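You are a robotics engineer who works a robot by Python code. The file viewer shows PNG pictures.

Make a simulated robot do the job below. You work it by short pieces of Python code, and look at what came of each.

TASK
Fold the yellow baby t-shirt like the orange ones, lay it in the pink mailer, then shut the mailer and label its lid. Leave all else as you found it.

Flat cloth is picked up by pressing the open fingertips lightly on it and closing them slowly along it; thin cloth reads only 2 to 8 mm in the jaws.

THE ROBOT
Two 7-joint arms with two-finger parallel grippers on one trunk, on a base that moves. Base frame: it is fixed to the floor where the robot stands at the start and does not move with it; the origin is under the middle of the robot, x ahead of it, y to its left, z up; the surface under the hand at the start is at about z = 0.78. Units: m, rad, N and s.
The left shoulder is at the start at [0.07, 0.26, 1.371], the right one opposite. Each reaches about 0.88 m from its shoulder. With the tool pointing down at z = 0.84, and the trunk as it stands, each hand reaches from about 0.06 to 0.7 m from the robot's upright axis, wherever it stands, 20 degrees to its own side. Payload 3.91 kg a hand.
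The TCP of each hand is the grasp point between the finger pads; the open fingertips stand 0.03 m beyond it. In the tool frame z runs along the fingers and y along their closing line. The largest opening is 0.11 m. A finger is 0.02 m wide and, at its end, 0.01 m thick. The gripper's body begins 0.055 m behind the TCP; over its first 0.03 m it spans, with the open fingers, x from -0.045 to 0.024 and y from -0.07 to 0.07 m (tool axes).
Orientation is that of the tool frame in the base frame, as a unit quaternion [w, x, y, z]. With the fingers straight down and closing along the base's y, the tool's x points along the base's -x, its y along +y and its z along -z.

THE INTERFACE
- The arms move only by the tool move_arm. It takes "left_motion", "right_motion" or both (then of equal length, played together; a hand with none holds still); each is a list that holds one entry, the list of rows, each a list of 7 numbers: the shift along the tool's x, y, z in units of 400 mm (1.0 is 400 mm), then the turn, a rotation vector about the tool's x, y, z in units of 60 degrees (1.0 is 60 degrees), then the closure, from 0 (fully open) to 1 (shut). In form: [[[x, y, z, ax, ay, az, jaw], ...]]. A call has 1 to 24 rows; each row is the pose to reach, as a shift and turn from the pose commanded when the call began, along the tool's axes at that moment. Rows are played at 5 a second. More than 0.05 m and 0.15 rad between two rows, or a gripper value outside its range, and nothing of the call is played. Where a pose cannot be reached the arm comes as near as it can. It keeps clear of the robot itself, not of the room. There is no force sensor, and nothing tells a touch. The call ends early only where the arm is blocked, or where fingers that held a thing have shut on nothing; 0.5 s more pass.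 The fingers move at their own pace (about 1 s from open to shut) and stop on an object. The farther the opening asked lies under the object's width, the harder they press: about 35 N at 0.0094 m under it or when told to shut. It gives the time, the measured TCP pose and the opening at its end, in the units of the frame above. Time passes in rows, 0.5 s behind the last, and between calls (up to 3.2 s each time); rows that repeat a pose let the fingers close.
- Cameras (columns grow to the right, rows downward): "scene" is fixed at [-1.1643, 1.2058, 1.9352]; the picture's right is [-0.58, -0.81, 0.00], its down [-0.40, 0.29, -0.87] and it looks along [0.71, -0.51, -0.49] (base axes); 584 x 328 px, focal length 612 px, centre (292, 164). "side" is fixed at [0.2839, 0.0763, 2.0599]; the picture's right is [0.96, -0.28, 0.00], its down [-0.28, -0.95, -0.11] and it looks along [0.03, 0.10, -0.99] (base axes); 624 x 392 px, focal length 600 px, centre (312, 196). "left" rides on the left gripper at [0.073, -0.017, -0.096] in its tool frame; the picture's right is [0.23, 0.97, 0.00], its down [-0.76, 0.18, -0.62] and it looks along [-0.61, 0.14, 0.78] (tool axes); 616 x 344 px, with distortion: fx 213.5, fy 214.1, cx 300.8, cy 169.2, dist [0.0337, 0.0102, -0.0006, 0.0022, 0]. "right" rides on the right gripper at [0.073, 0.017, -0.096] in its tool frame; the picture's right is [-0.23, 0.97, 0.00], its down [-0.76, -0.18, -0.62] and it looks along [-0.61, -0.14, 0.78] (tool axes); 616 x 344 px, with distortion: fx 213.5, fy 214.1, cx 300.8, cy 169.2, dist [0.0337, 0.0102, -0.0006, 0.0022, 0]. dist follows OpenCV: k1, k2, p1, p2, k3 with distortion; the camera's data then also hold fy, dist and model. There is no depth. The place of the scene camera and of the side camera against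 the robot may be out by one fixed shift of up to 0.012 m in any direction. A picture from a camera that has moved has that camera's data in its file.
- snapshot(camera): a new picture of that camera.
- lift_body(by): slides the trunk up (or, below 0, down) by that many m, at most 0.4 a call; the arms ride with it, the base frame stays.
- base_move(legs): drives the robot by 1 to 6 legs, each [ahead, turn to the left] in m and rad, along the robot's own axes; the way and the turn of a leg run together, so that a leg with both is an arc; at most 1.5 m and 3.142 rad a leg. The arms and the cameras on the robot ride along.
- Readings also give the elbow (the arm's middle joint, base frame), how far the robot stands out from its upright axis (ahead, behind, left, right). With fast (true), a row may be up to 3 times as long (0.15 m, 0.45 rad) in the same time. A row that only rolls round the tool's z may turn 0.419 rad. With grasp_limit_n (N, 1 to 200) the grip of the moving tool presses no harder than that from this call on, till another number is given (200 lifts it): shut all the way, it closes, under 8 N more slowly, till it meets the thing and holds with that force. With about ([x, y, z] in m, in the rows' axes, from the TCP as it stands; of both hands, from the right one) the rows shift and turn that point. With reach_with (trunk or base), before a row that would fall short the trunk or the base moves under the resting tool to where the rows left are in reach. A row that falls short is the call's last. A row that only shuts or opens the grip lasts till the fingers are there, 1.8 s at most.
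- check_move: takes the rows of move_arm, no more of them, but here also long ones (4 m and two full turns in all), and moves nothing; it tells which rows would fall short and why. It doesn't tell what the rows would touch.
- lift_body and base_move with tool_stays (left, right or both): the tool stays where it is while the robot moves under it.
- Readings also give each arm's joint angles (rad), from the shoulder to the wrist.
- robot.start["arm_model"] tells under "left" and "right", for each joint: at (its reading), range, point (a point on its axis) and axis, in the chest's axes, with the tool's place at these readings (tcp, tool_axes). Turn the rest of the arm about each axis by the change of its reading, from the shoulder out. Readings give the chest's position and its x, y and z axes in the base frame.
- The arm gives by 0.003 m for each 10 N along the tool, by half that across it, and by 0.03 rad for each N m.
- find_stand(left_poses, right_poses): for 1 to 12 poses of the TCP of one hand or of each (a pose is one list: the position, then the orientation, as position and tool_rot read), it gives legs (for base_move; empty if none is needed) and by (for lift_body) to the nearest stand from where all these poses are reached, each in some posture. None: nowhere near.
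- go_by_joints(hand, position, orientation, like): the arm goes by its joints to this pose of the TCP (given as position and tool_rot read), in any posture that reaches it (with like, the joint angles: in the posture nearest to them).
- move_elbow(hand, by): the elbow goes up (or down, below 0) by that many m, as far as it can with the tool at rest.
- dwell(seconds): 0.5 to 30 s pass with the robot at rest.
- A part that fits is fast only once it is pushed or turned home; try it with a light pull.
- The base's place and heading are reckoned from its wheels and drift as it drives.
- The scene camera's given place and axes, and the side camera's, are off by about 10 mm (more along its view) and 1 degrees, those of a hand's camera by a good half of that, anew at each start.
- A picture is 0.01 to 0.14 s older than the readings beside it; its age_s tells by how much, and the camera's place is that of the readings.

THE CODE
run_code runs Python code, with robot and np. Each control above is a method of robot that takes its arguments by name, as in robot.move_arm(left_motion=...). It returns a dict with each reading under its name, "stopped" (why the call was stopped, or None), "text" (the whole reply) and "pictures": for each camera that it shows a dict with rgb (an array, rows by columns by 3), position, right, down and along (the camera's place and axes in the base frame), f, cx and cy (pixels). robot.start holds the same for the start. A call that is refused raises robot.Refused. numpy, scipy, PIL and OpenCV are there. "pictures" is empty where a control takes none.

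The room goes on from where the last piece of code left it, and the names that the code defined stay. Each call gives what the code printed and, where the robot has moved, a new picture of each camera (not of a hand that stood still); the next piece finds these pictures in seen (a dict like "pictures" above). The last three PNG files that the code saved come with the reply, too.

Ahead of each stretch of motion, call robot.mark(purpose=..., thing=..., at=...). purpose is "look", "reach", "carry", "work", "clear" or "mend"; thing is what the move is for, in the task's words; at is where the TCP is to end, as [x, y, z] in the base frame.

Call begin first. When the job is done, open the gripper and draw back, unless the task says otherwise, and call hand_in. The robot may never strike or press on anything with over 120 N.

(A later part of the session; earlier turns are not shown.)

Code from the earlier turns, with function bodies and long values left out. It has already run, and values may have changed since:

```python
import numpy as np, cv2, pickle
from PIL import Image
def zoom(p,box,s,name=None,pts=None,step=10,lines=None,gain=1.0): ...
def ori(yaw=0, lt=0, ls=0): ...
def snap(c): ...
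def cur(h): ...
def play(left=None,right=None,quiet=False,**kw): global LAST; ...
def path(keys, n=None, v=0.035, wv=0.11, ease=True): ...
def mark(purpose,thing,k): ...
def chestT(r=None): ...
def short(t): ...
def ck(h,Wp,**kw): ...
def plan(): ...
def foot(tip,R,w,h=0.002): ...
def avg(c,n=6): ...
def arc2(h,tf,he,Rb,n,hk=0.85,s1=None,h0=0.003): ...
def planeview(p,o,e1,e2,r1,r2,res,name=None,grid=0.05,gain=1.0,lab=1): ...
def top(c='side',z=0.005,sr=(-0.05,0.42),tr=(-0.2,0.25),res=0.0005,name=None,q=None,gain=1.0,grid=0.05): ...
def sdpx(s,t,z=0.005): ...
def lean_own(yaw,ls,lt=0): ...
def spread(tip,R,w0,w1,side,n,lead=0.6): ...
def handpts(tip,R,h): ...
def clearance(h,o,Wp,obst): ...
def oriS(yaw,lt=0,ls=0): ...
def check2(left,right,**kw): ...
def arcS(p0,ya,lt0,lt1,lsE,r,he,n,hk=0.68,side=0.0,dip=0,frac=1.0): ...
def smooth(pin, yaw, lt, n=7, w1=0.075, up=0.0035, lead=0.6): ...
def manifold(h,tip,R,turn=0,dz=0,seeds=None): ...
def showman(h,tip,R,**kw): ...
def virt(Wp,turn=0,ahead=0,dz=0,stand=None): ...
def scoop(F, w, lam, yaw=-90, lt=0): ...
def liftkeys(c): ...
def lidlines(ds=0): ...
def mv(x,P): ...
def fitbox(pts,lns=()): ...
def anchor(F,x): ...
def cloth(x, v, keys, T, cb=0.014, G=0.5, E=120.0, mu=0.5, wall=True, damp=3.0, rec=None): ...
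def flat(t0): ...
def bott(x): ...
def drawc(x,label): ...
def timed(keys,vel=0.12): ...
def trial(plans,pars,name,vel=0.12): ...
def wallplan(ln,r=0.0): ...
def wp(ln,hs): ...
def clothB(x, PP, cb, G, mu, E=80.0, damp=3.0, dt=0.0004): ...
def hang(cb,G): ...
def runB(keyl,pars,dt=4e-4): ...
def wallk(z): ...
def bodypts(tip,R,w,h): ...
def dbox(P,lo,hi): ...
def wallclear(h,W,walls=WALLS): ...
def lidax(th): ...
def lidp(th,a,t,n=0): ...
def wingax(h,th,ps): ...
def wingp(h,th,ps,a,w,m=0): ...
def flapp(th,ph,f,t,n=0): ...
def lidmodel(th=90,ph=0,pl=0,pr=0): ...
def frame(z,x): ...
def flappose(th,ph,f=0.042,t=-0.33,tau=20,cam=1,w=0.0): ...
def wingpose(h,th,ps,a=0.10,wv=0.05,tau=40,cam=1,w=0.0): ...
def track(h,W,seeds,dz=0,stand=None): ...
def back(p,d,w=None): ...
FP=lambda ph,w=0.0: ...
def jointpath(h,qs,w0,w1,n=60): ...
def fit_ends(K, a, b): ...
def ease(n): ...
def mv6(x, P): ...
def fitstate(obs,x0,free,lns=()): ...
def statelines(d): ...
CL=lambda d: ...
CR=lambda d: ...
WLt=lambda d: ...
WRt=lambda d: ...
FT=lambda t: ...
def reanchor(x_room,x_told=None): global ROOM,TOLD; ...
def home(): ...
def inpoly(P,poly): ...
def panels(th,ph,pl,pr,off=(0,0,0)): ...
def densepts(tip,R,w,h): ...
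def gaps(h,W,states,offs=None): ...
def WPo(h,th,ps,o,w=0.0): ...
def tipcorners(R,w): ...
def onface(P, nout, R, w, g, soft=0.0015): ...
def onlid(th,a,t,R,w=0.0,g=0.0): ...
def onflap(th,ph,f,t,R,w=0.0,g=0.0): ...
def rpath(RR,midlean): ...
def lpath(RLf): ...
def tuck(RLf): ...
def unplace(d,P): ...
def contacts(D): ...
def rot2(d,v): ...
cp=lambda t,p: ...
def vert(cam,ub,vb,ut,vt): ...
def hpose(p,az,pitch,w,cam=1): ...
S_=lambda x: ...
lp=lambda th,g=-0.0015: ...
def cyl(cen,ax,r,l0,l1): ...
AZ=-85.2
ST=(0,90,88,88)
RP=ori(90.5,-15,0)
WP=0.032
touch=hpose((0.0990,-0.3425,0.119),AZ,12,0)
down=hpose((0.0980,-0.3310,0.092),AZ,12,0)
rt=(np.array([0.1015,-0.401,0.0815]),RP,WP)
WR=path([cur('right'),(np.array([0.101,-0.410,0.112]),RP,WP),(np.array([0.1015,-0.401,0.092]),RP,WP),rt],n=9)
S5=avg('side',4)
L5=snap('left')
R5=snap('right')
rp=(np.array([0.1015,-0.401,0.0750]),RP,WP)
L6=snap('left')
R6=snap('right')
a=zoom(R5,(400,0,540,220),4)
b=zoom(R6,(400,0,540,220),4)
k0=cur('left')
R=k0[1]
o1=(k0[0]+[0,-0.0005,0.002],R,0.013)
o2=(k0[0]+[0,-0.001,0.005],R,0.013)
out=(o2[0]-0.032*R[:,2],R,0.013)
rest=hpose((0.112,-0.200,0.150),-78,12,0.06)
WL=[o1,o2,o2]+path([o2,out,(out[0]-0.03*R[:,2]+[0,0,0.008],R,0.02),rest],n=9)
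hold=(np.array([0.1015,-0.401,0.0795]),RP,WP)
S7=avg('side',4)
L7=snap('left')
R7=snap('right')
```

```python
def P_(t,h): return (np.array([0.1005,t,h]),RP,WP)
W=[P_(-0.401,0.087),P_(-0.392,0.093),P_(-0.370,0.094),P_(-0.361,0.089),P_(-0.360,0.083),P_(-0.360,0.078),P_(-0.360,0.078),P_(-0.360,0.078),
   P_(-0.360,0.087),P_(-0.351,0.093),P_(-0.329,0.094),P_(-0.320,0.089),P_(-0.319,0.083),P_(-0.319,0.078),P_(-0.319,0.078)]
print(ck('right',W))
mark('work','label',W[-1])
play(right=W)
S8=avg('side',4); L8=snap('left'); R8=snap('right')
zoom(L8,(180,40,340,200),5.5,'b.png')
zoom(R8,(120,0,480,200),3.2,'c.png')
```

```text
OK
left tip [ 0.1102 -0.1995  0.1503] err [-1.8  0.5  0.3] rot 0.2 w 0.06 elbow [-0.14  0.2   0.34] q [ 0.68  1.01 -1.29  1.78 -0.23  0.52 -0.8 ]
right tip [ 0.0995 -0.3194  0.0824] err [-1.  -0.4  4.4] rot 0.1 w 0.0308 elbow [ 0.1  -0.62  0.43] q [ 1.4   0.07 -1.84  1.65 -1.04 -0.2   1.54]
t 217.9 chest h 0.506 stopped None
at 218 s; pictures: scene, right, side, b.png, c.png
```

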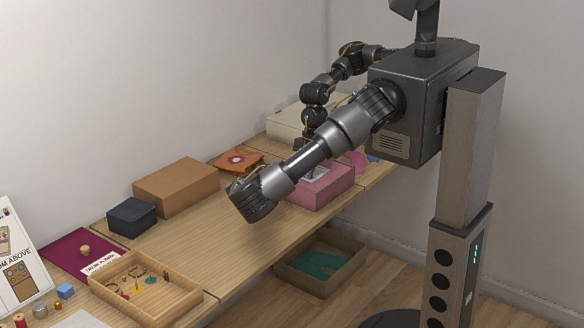

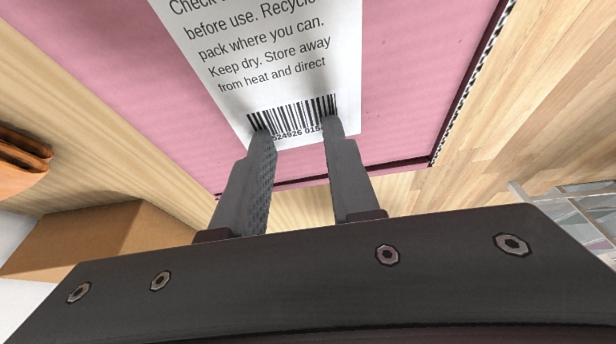

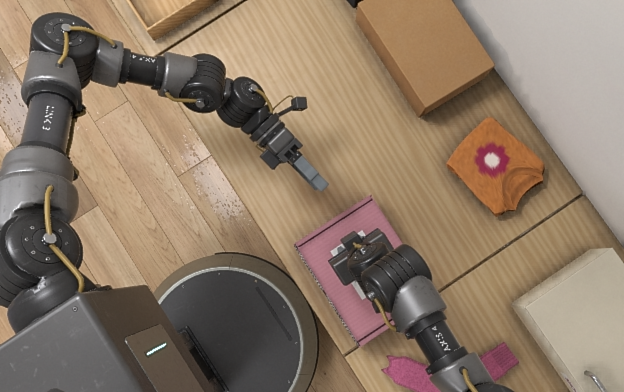

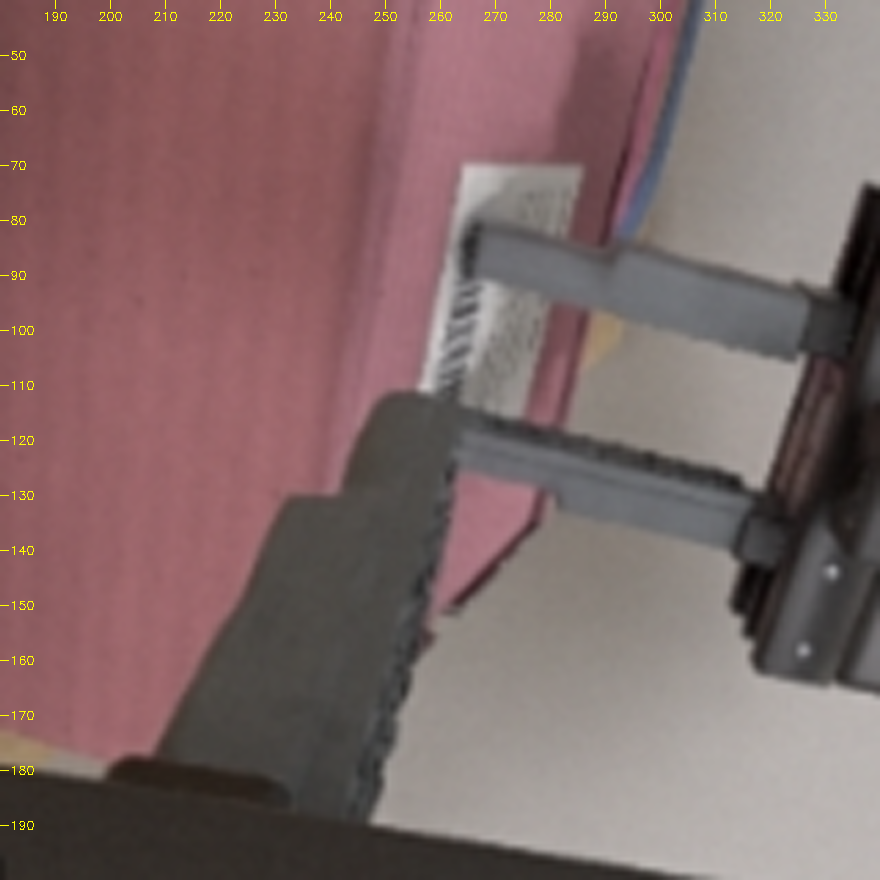

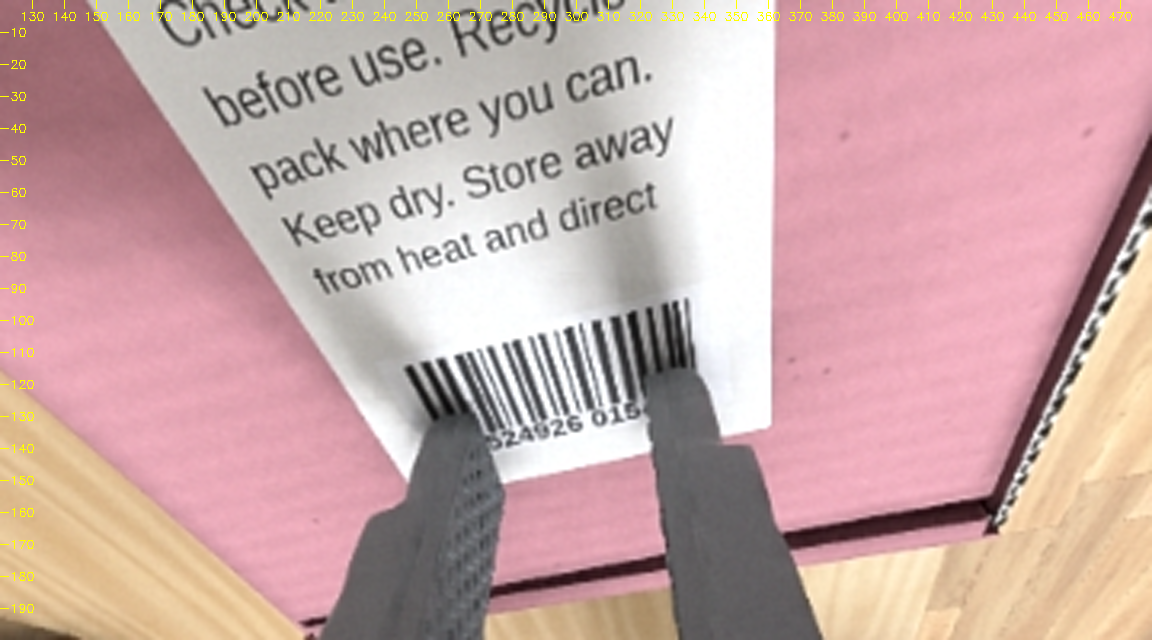

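```python
rend=(np.array([0.090,-0.500,0.200]),ori(90.5,-22,0),0.11)
lend=hpose((0.105,-0.140,0.180),-76,14,0.11)
WR=path([cur('right'),(np.array([0.1005,-0.322,0.105]),RP,WP),(np.array([0.097,-0.385,0.165]),ori(90.5,-18,0),0.07),rend],n=10)
WL=path([cur('left'),lend],n=10)
print(ck('right',WR),ck('left',WL))
mark('clear','label',rend)
play(left=WL,right=WR)
S9=avg('side',6); L9=avg('left',4); R9=avg('right',4); C9=avg('scene',6)
top(q=S9,z=0.080,sr=(-0.03,0.25),tr=(-0.54,-0.22),res=0.0004,name='a.png',grid=0.02)
zoom(L9,(160,20,340,200),5,'b.png')
zoom(R9,(180,60,440,260),4,'c.png')
```

```text
OK OK
left tip [ 0.1041 -0.1398  0.1804] err [-0.9  0.2  0.4] rot 0.0 w 0.11 elbow [-0.17  0.23  0.38] q [ 0.71  1.17 -1.3   1.84 -0.22  0.58 -0.74]
right tip [ 0.0902 -0.5004  0.1995] err [ 0.2 -0.4 -0.5] rot 0.3 w 0.11 elbow [ 0.05 -0.84  0.51] q [ 1.58  0.68 -1.72  2.16 -1.06 -0.04  1.47]
t 220.9 chest h 0.508 stopped None
at 221 s; pictures: scene, right, left, side, a.png, b.png, c.png
```

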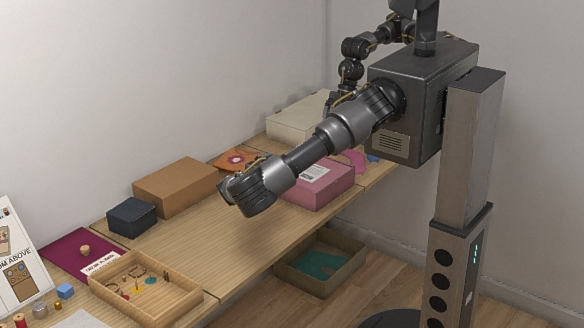

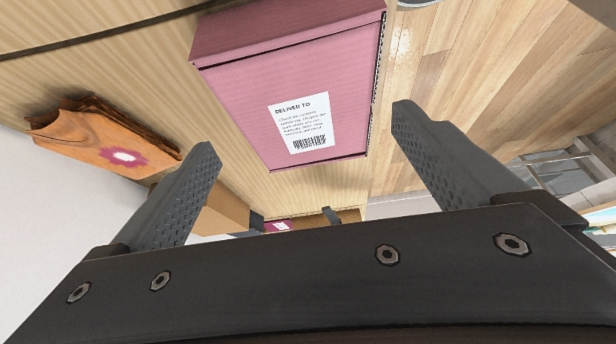

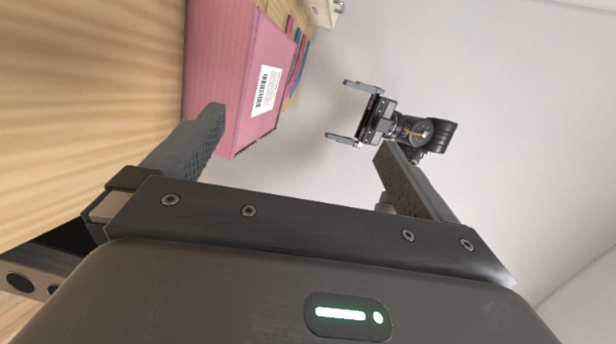

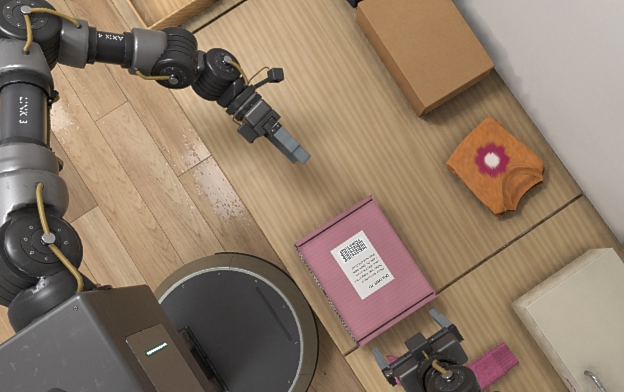

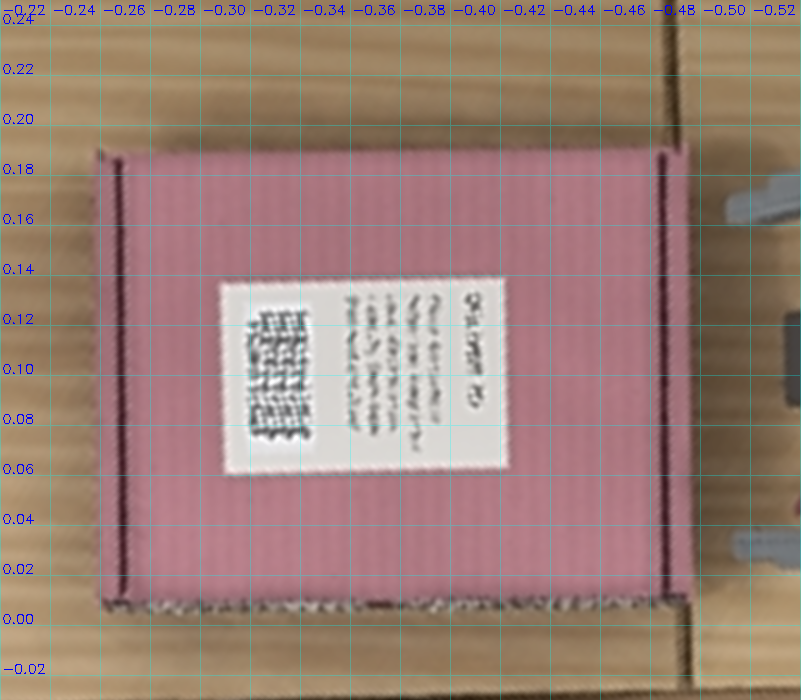

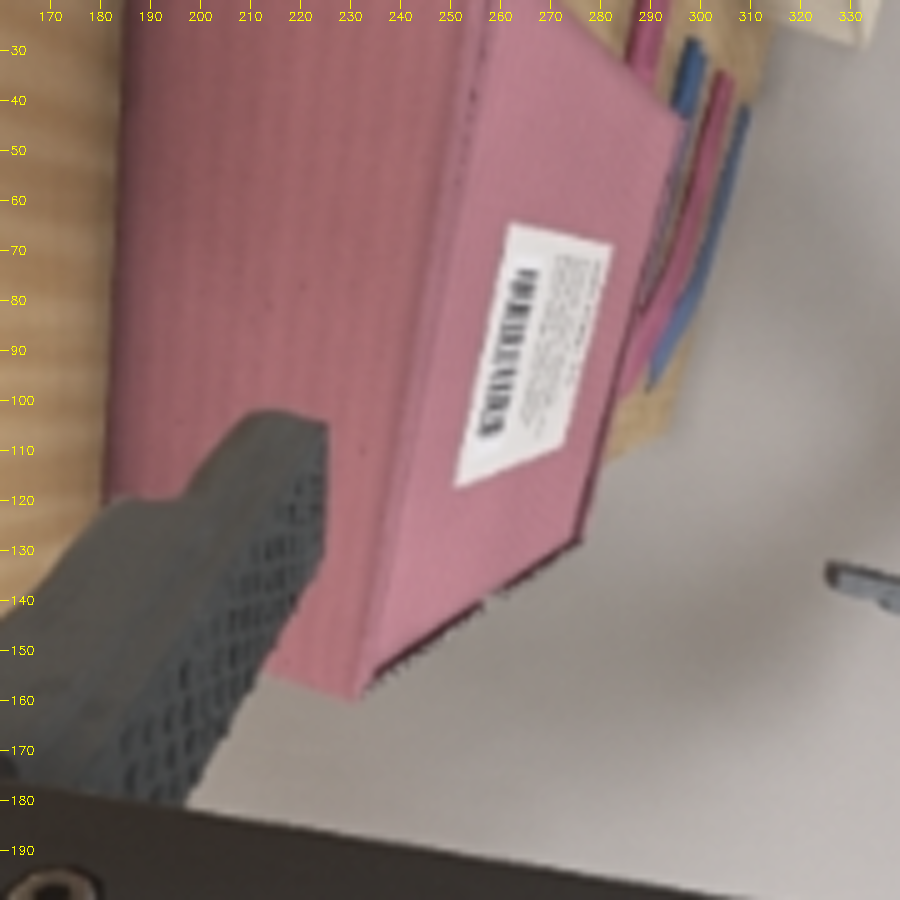

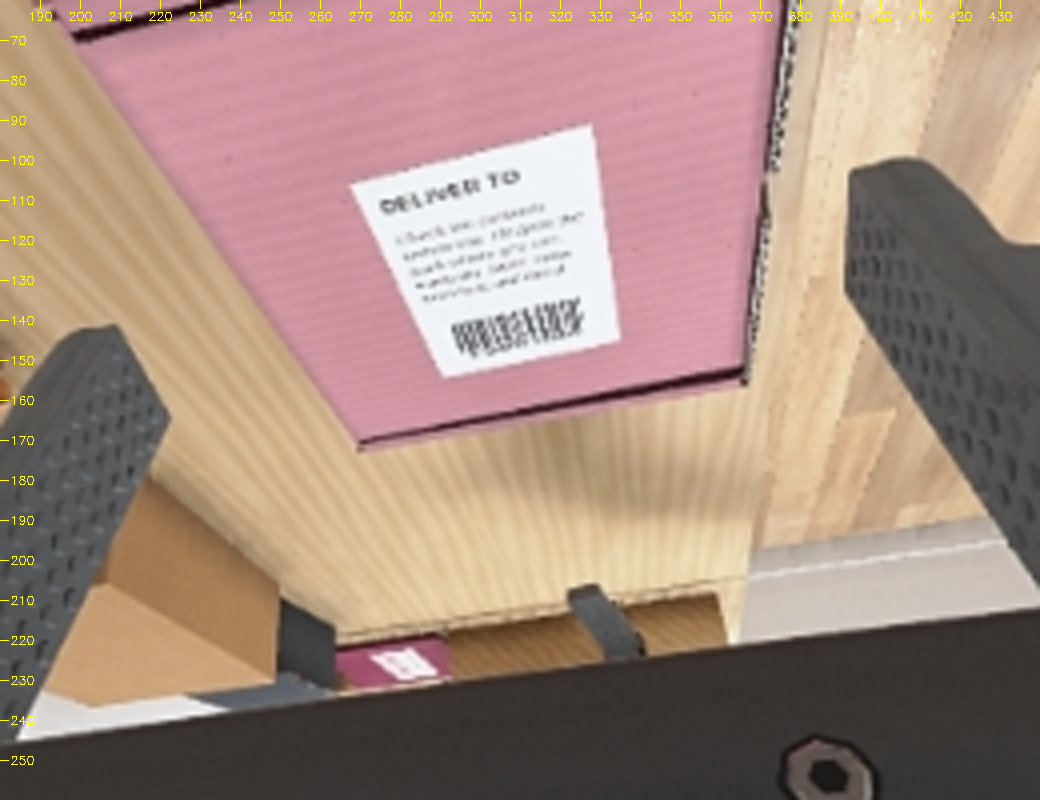

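```python
p0=robot.start['pictures']
a=cv2.resize(p0['scene']['rgb'],None,fx=2,fy=2,interpolation=cv2.INTER_CUBIC); b=cv2.resize(C9['rgb'],None,fx=2,fy=2,interpolation=cv2.INTER_CUBIC)
Image.fromarray(np.vstack([a,b])).save('a.png')
a=cv2.resize(p0['side']['rgb'],None,fx=1.6,fy=1.6,interpolation=cv2.INTER_CUBIC); b=cv2.resize(S9['rgb'],None,fx=1.6,fy=1.6,interpolation=cv2.INTER_CUBIC)
Image.fromarray(np.vstack([a,b])).save('b.png')
bl=((p0['side']['rgb'].astype(float)+S9['rgb'])/2).astype(np.uint8)
Image.fromarray(cv2.resize(bl,None,fx=2,fy=2,interpolation=cv2.INTER_CUBIC)).save('c.png')
```

```text
at 221 s; pictures: a.png, b.png, c.png
```

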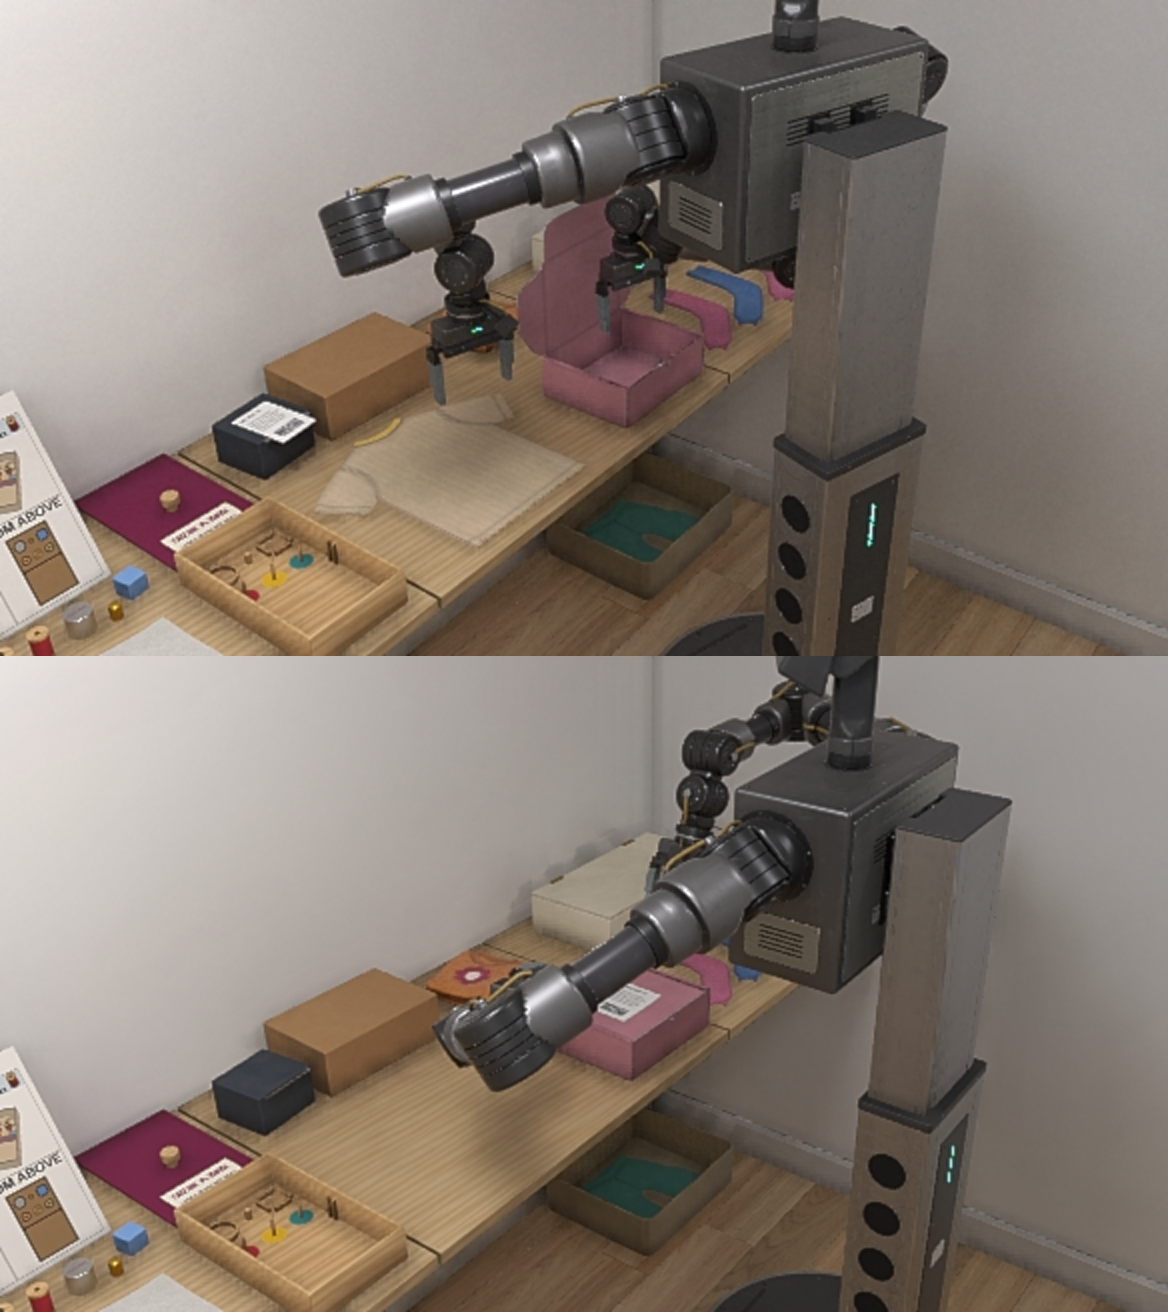

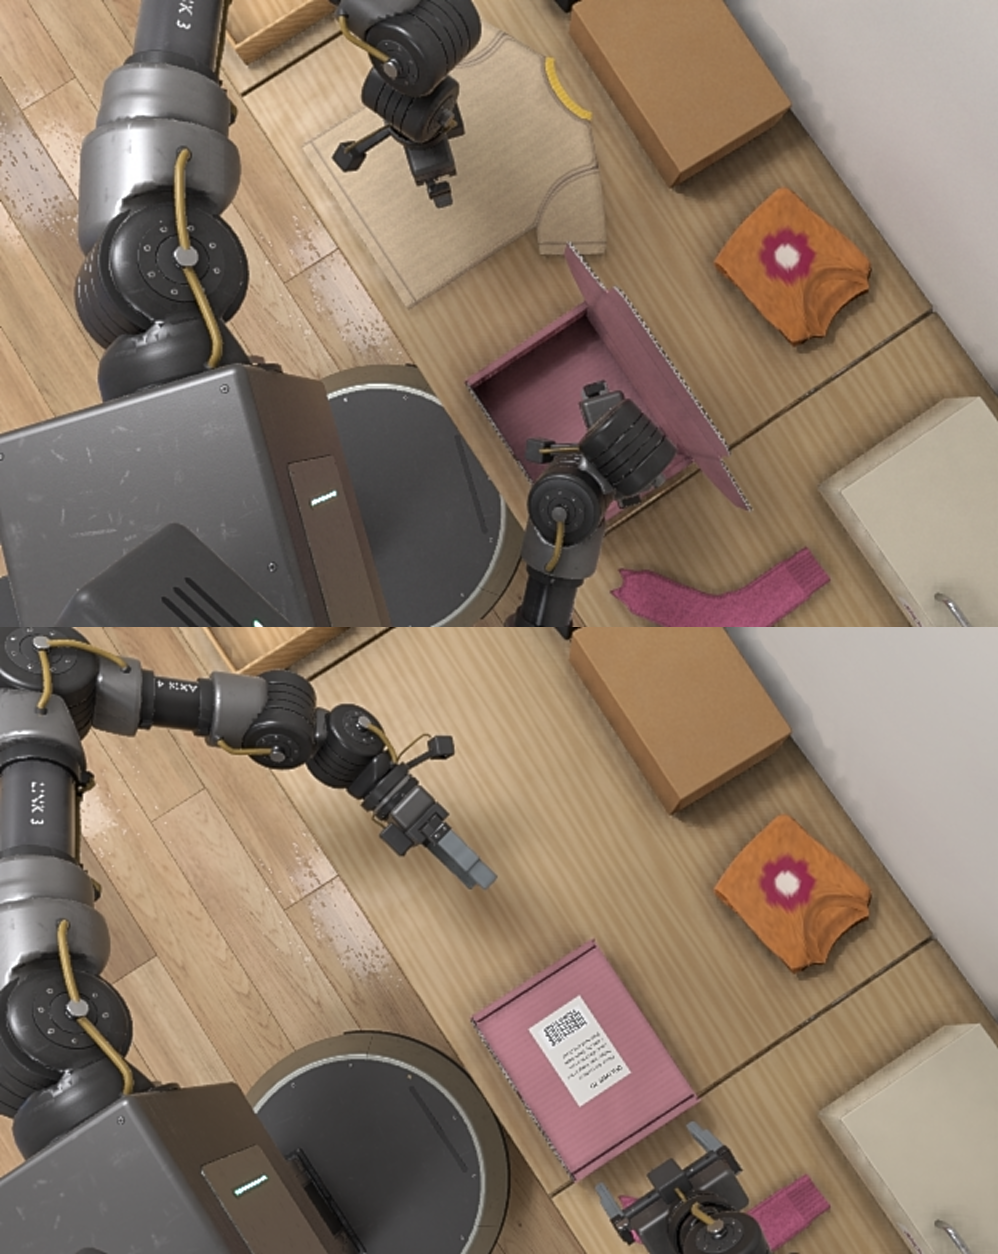

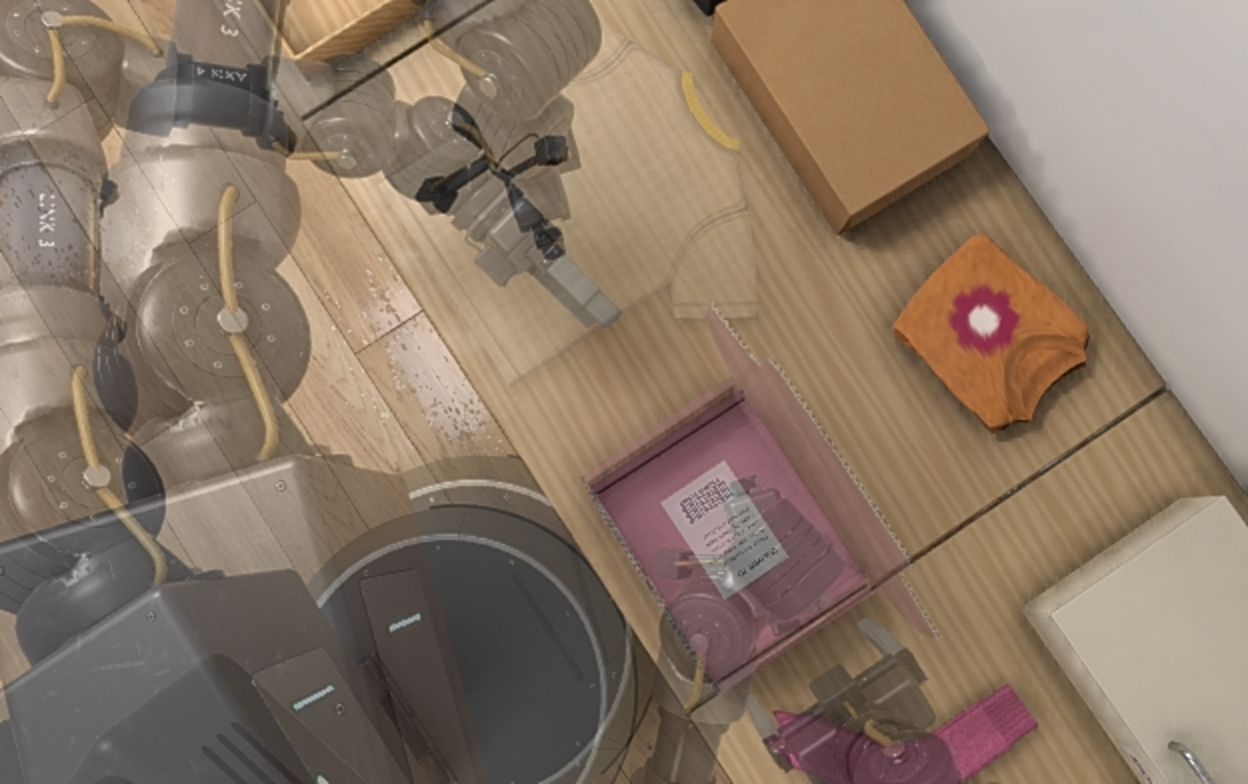

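Request:
hand_in()

```text
Handed in.
```

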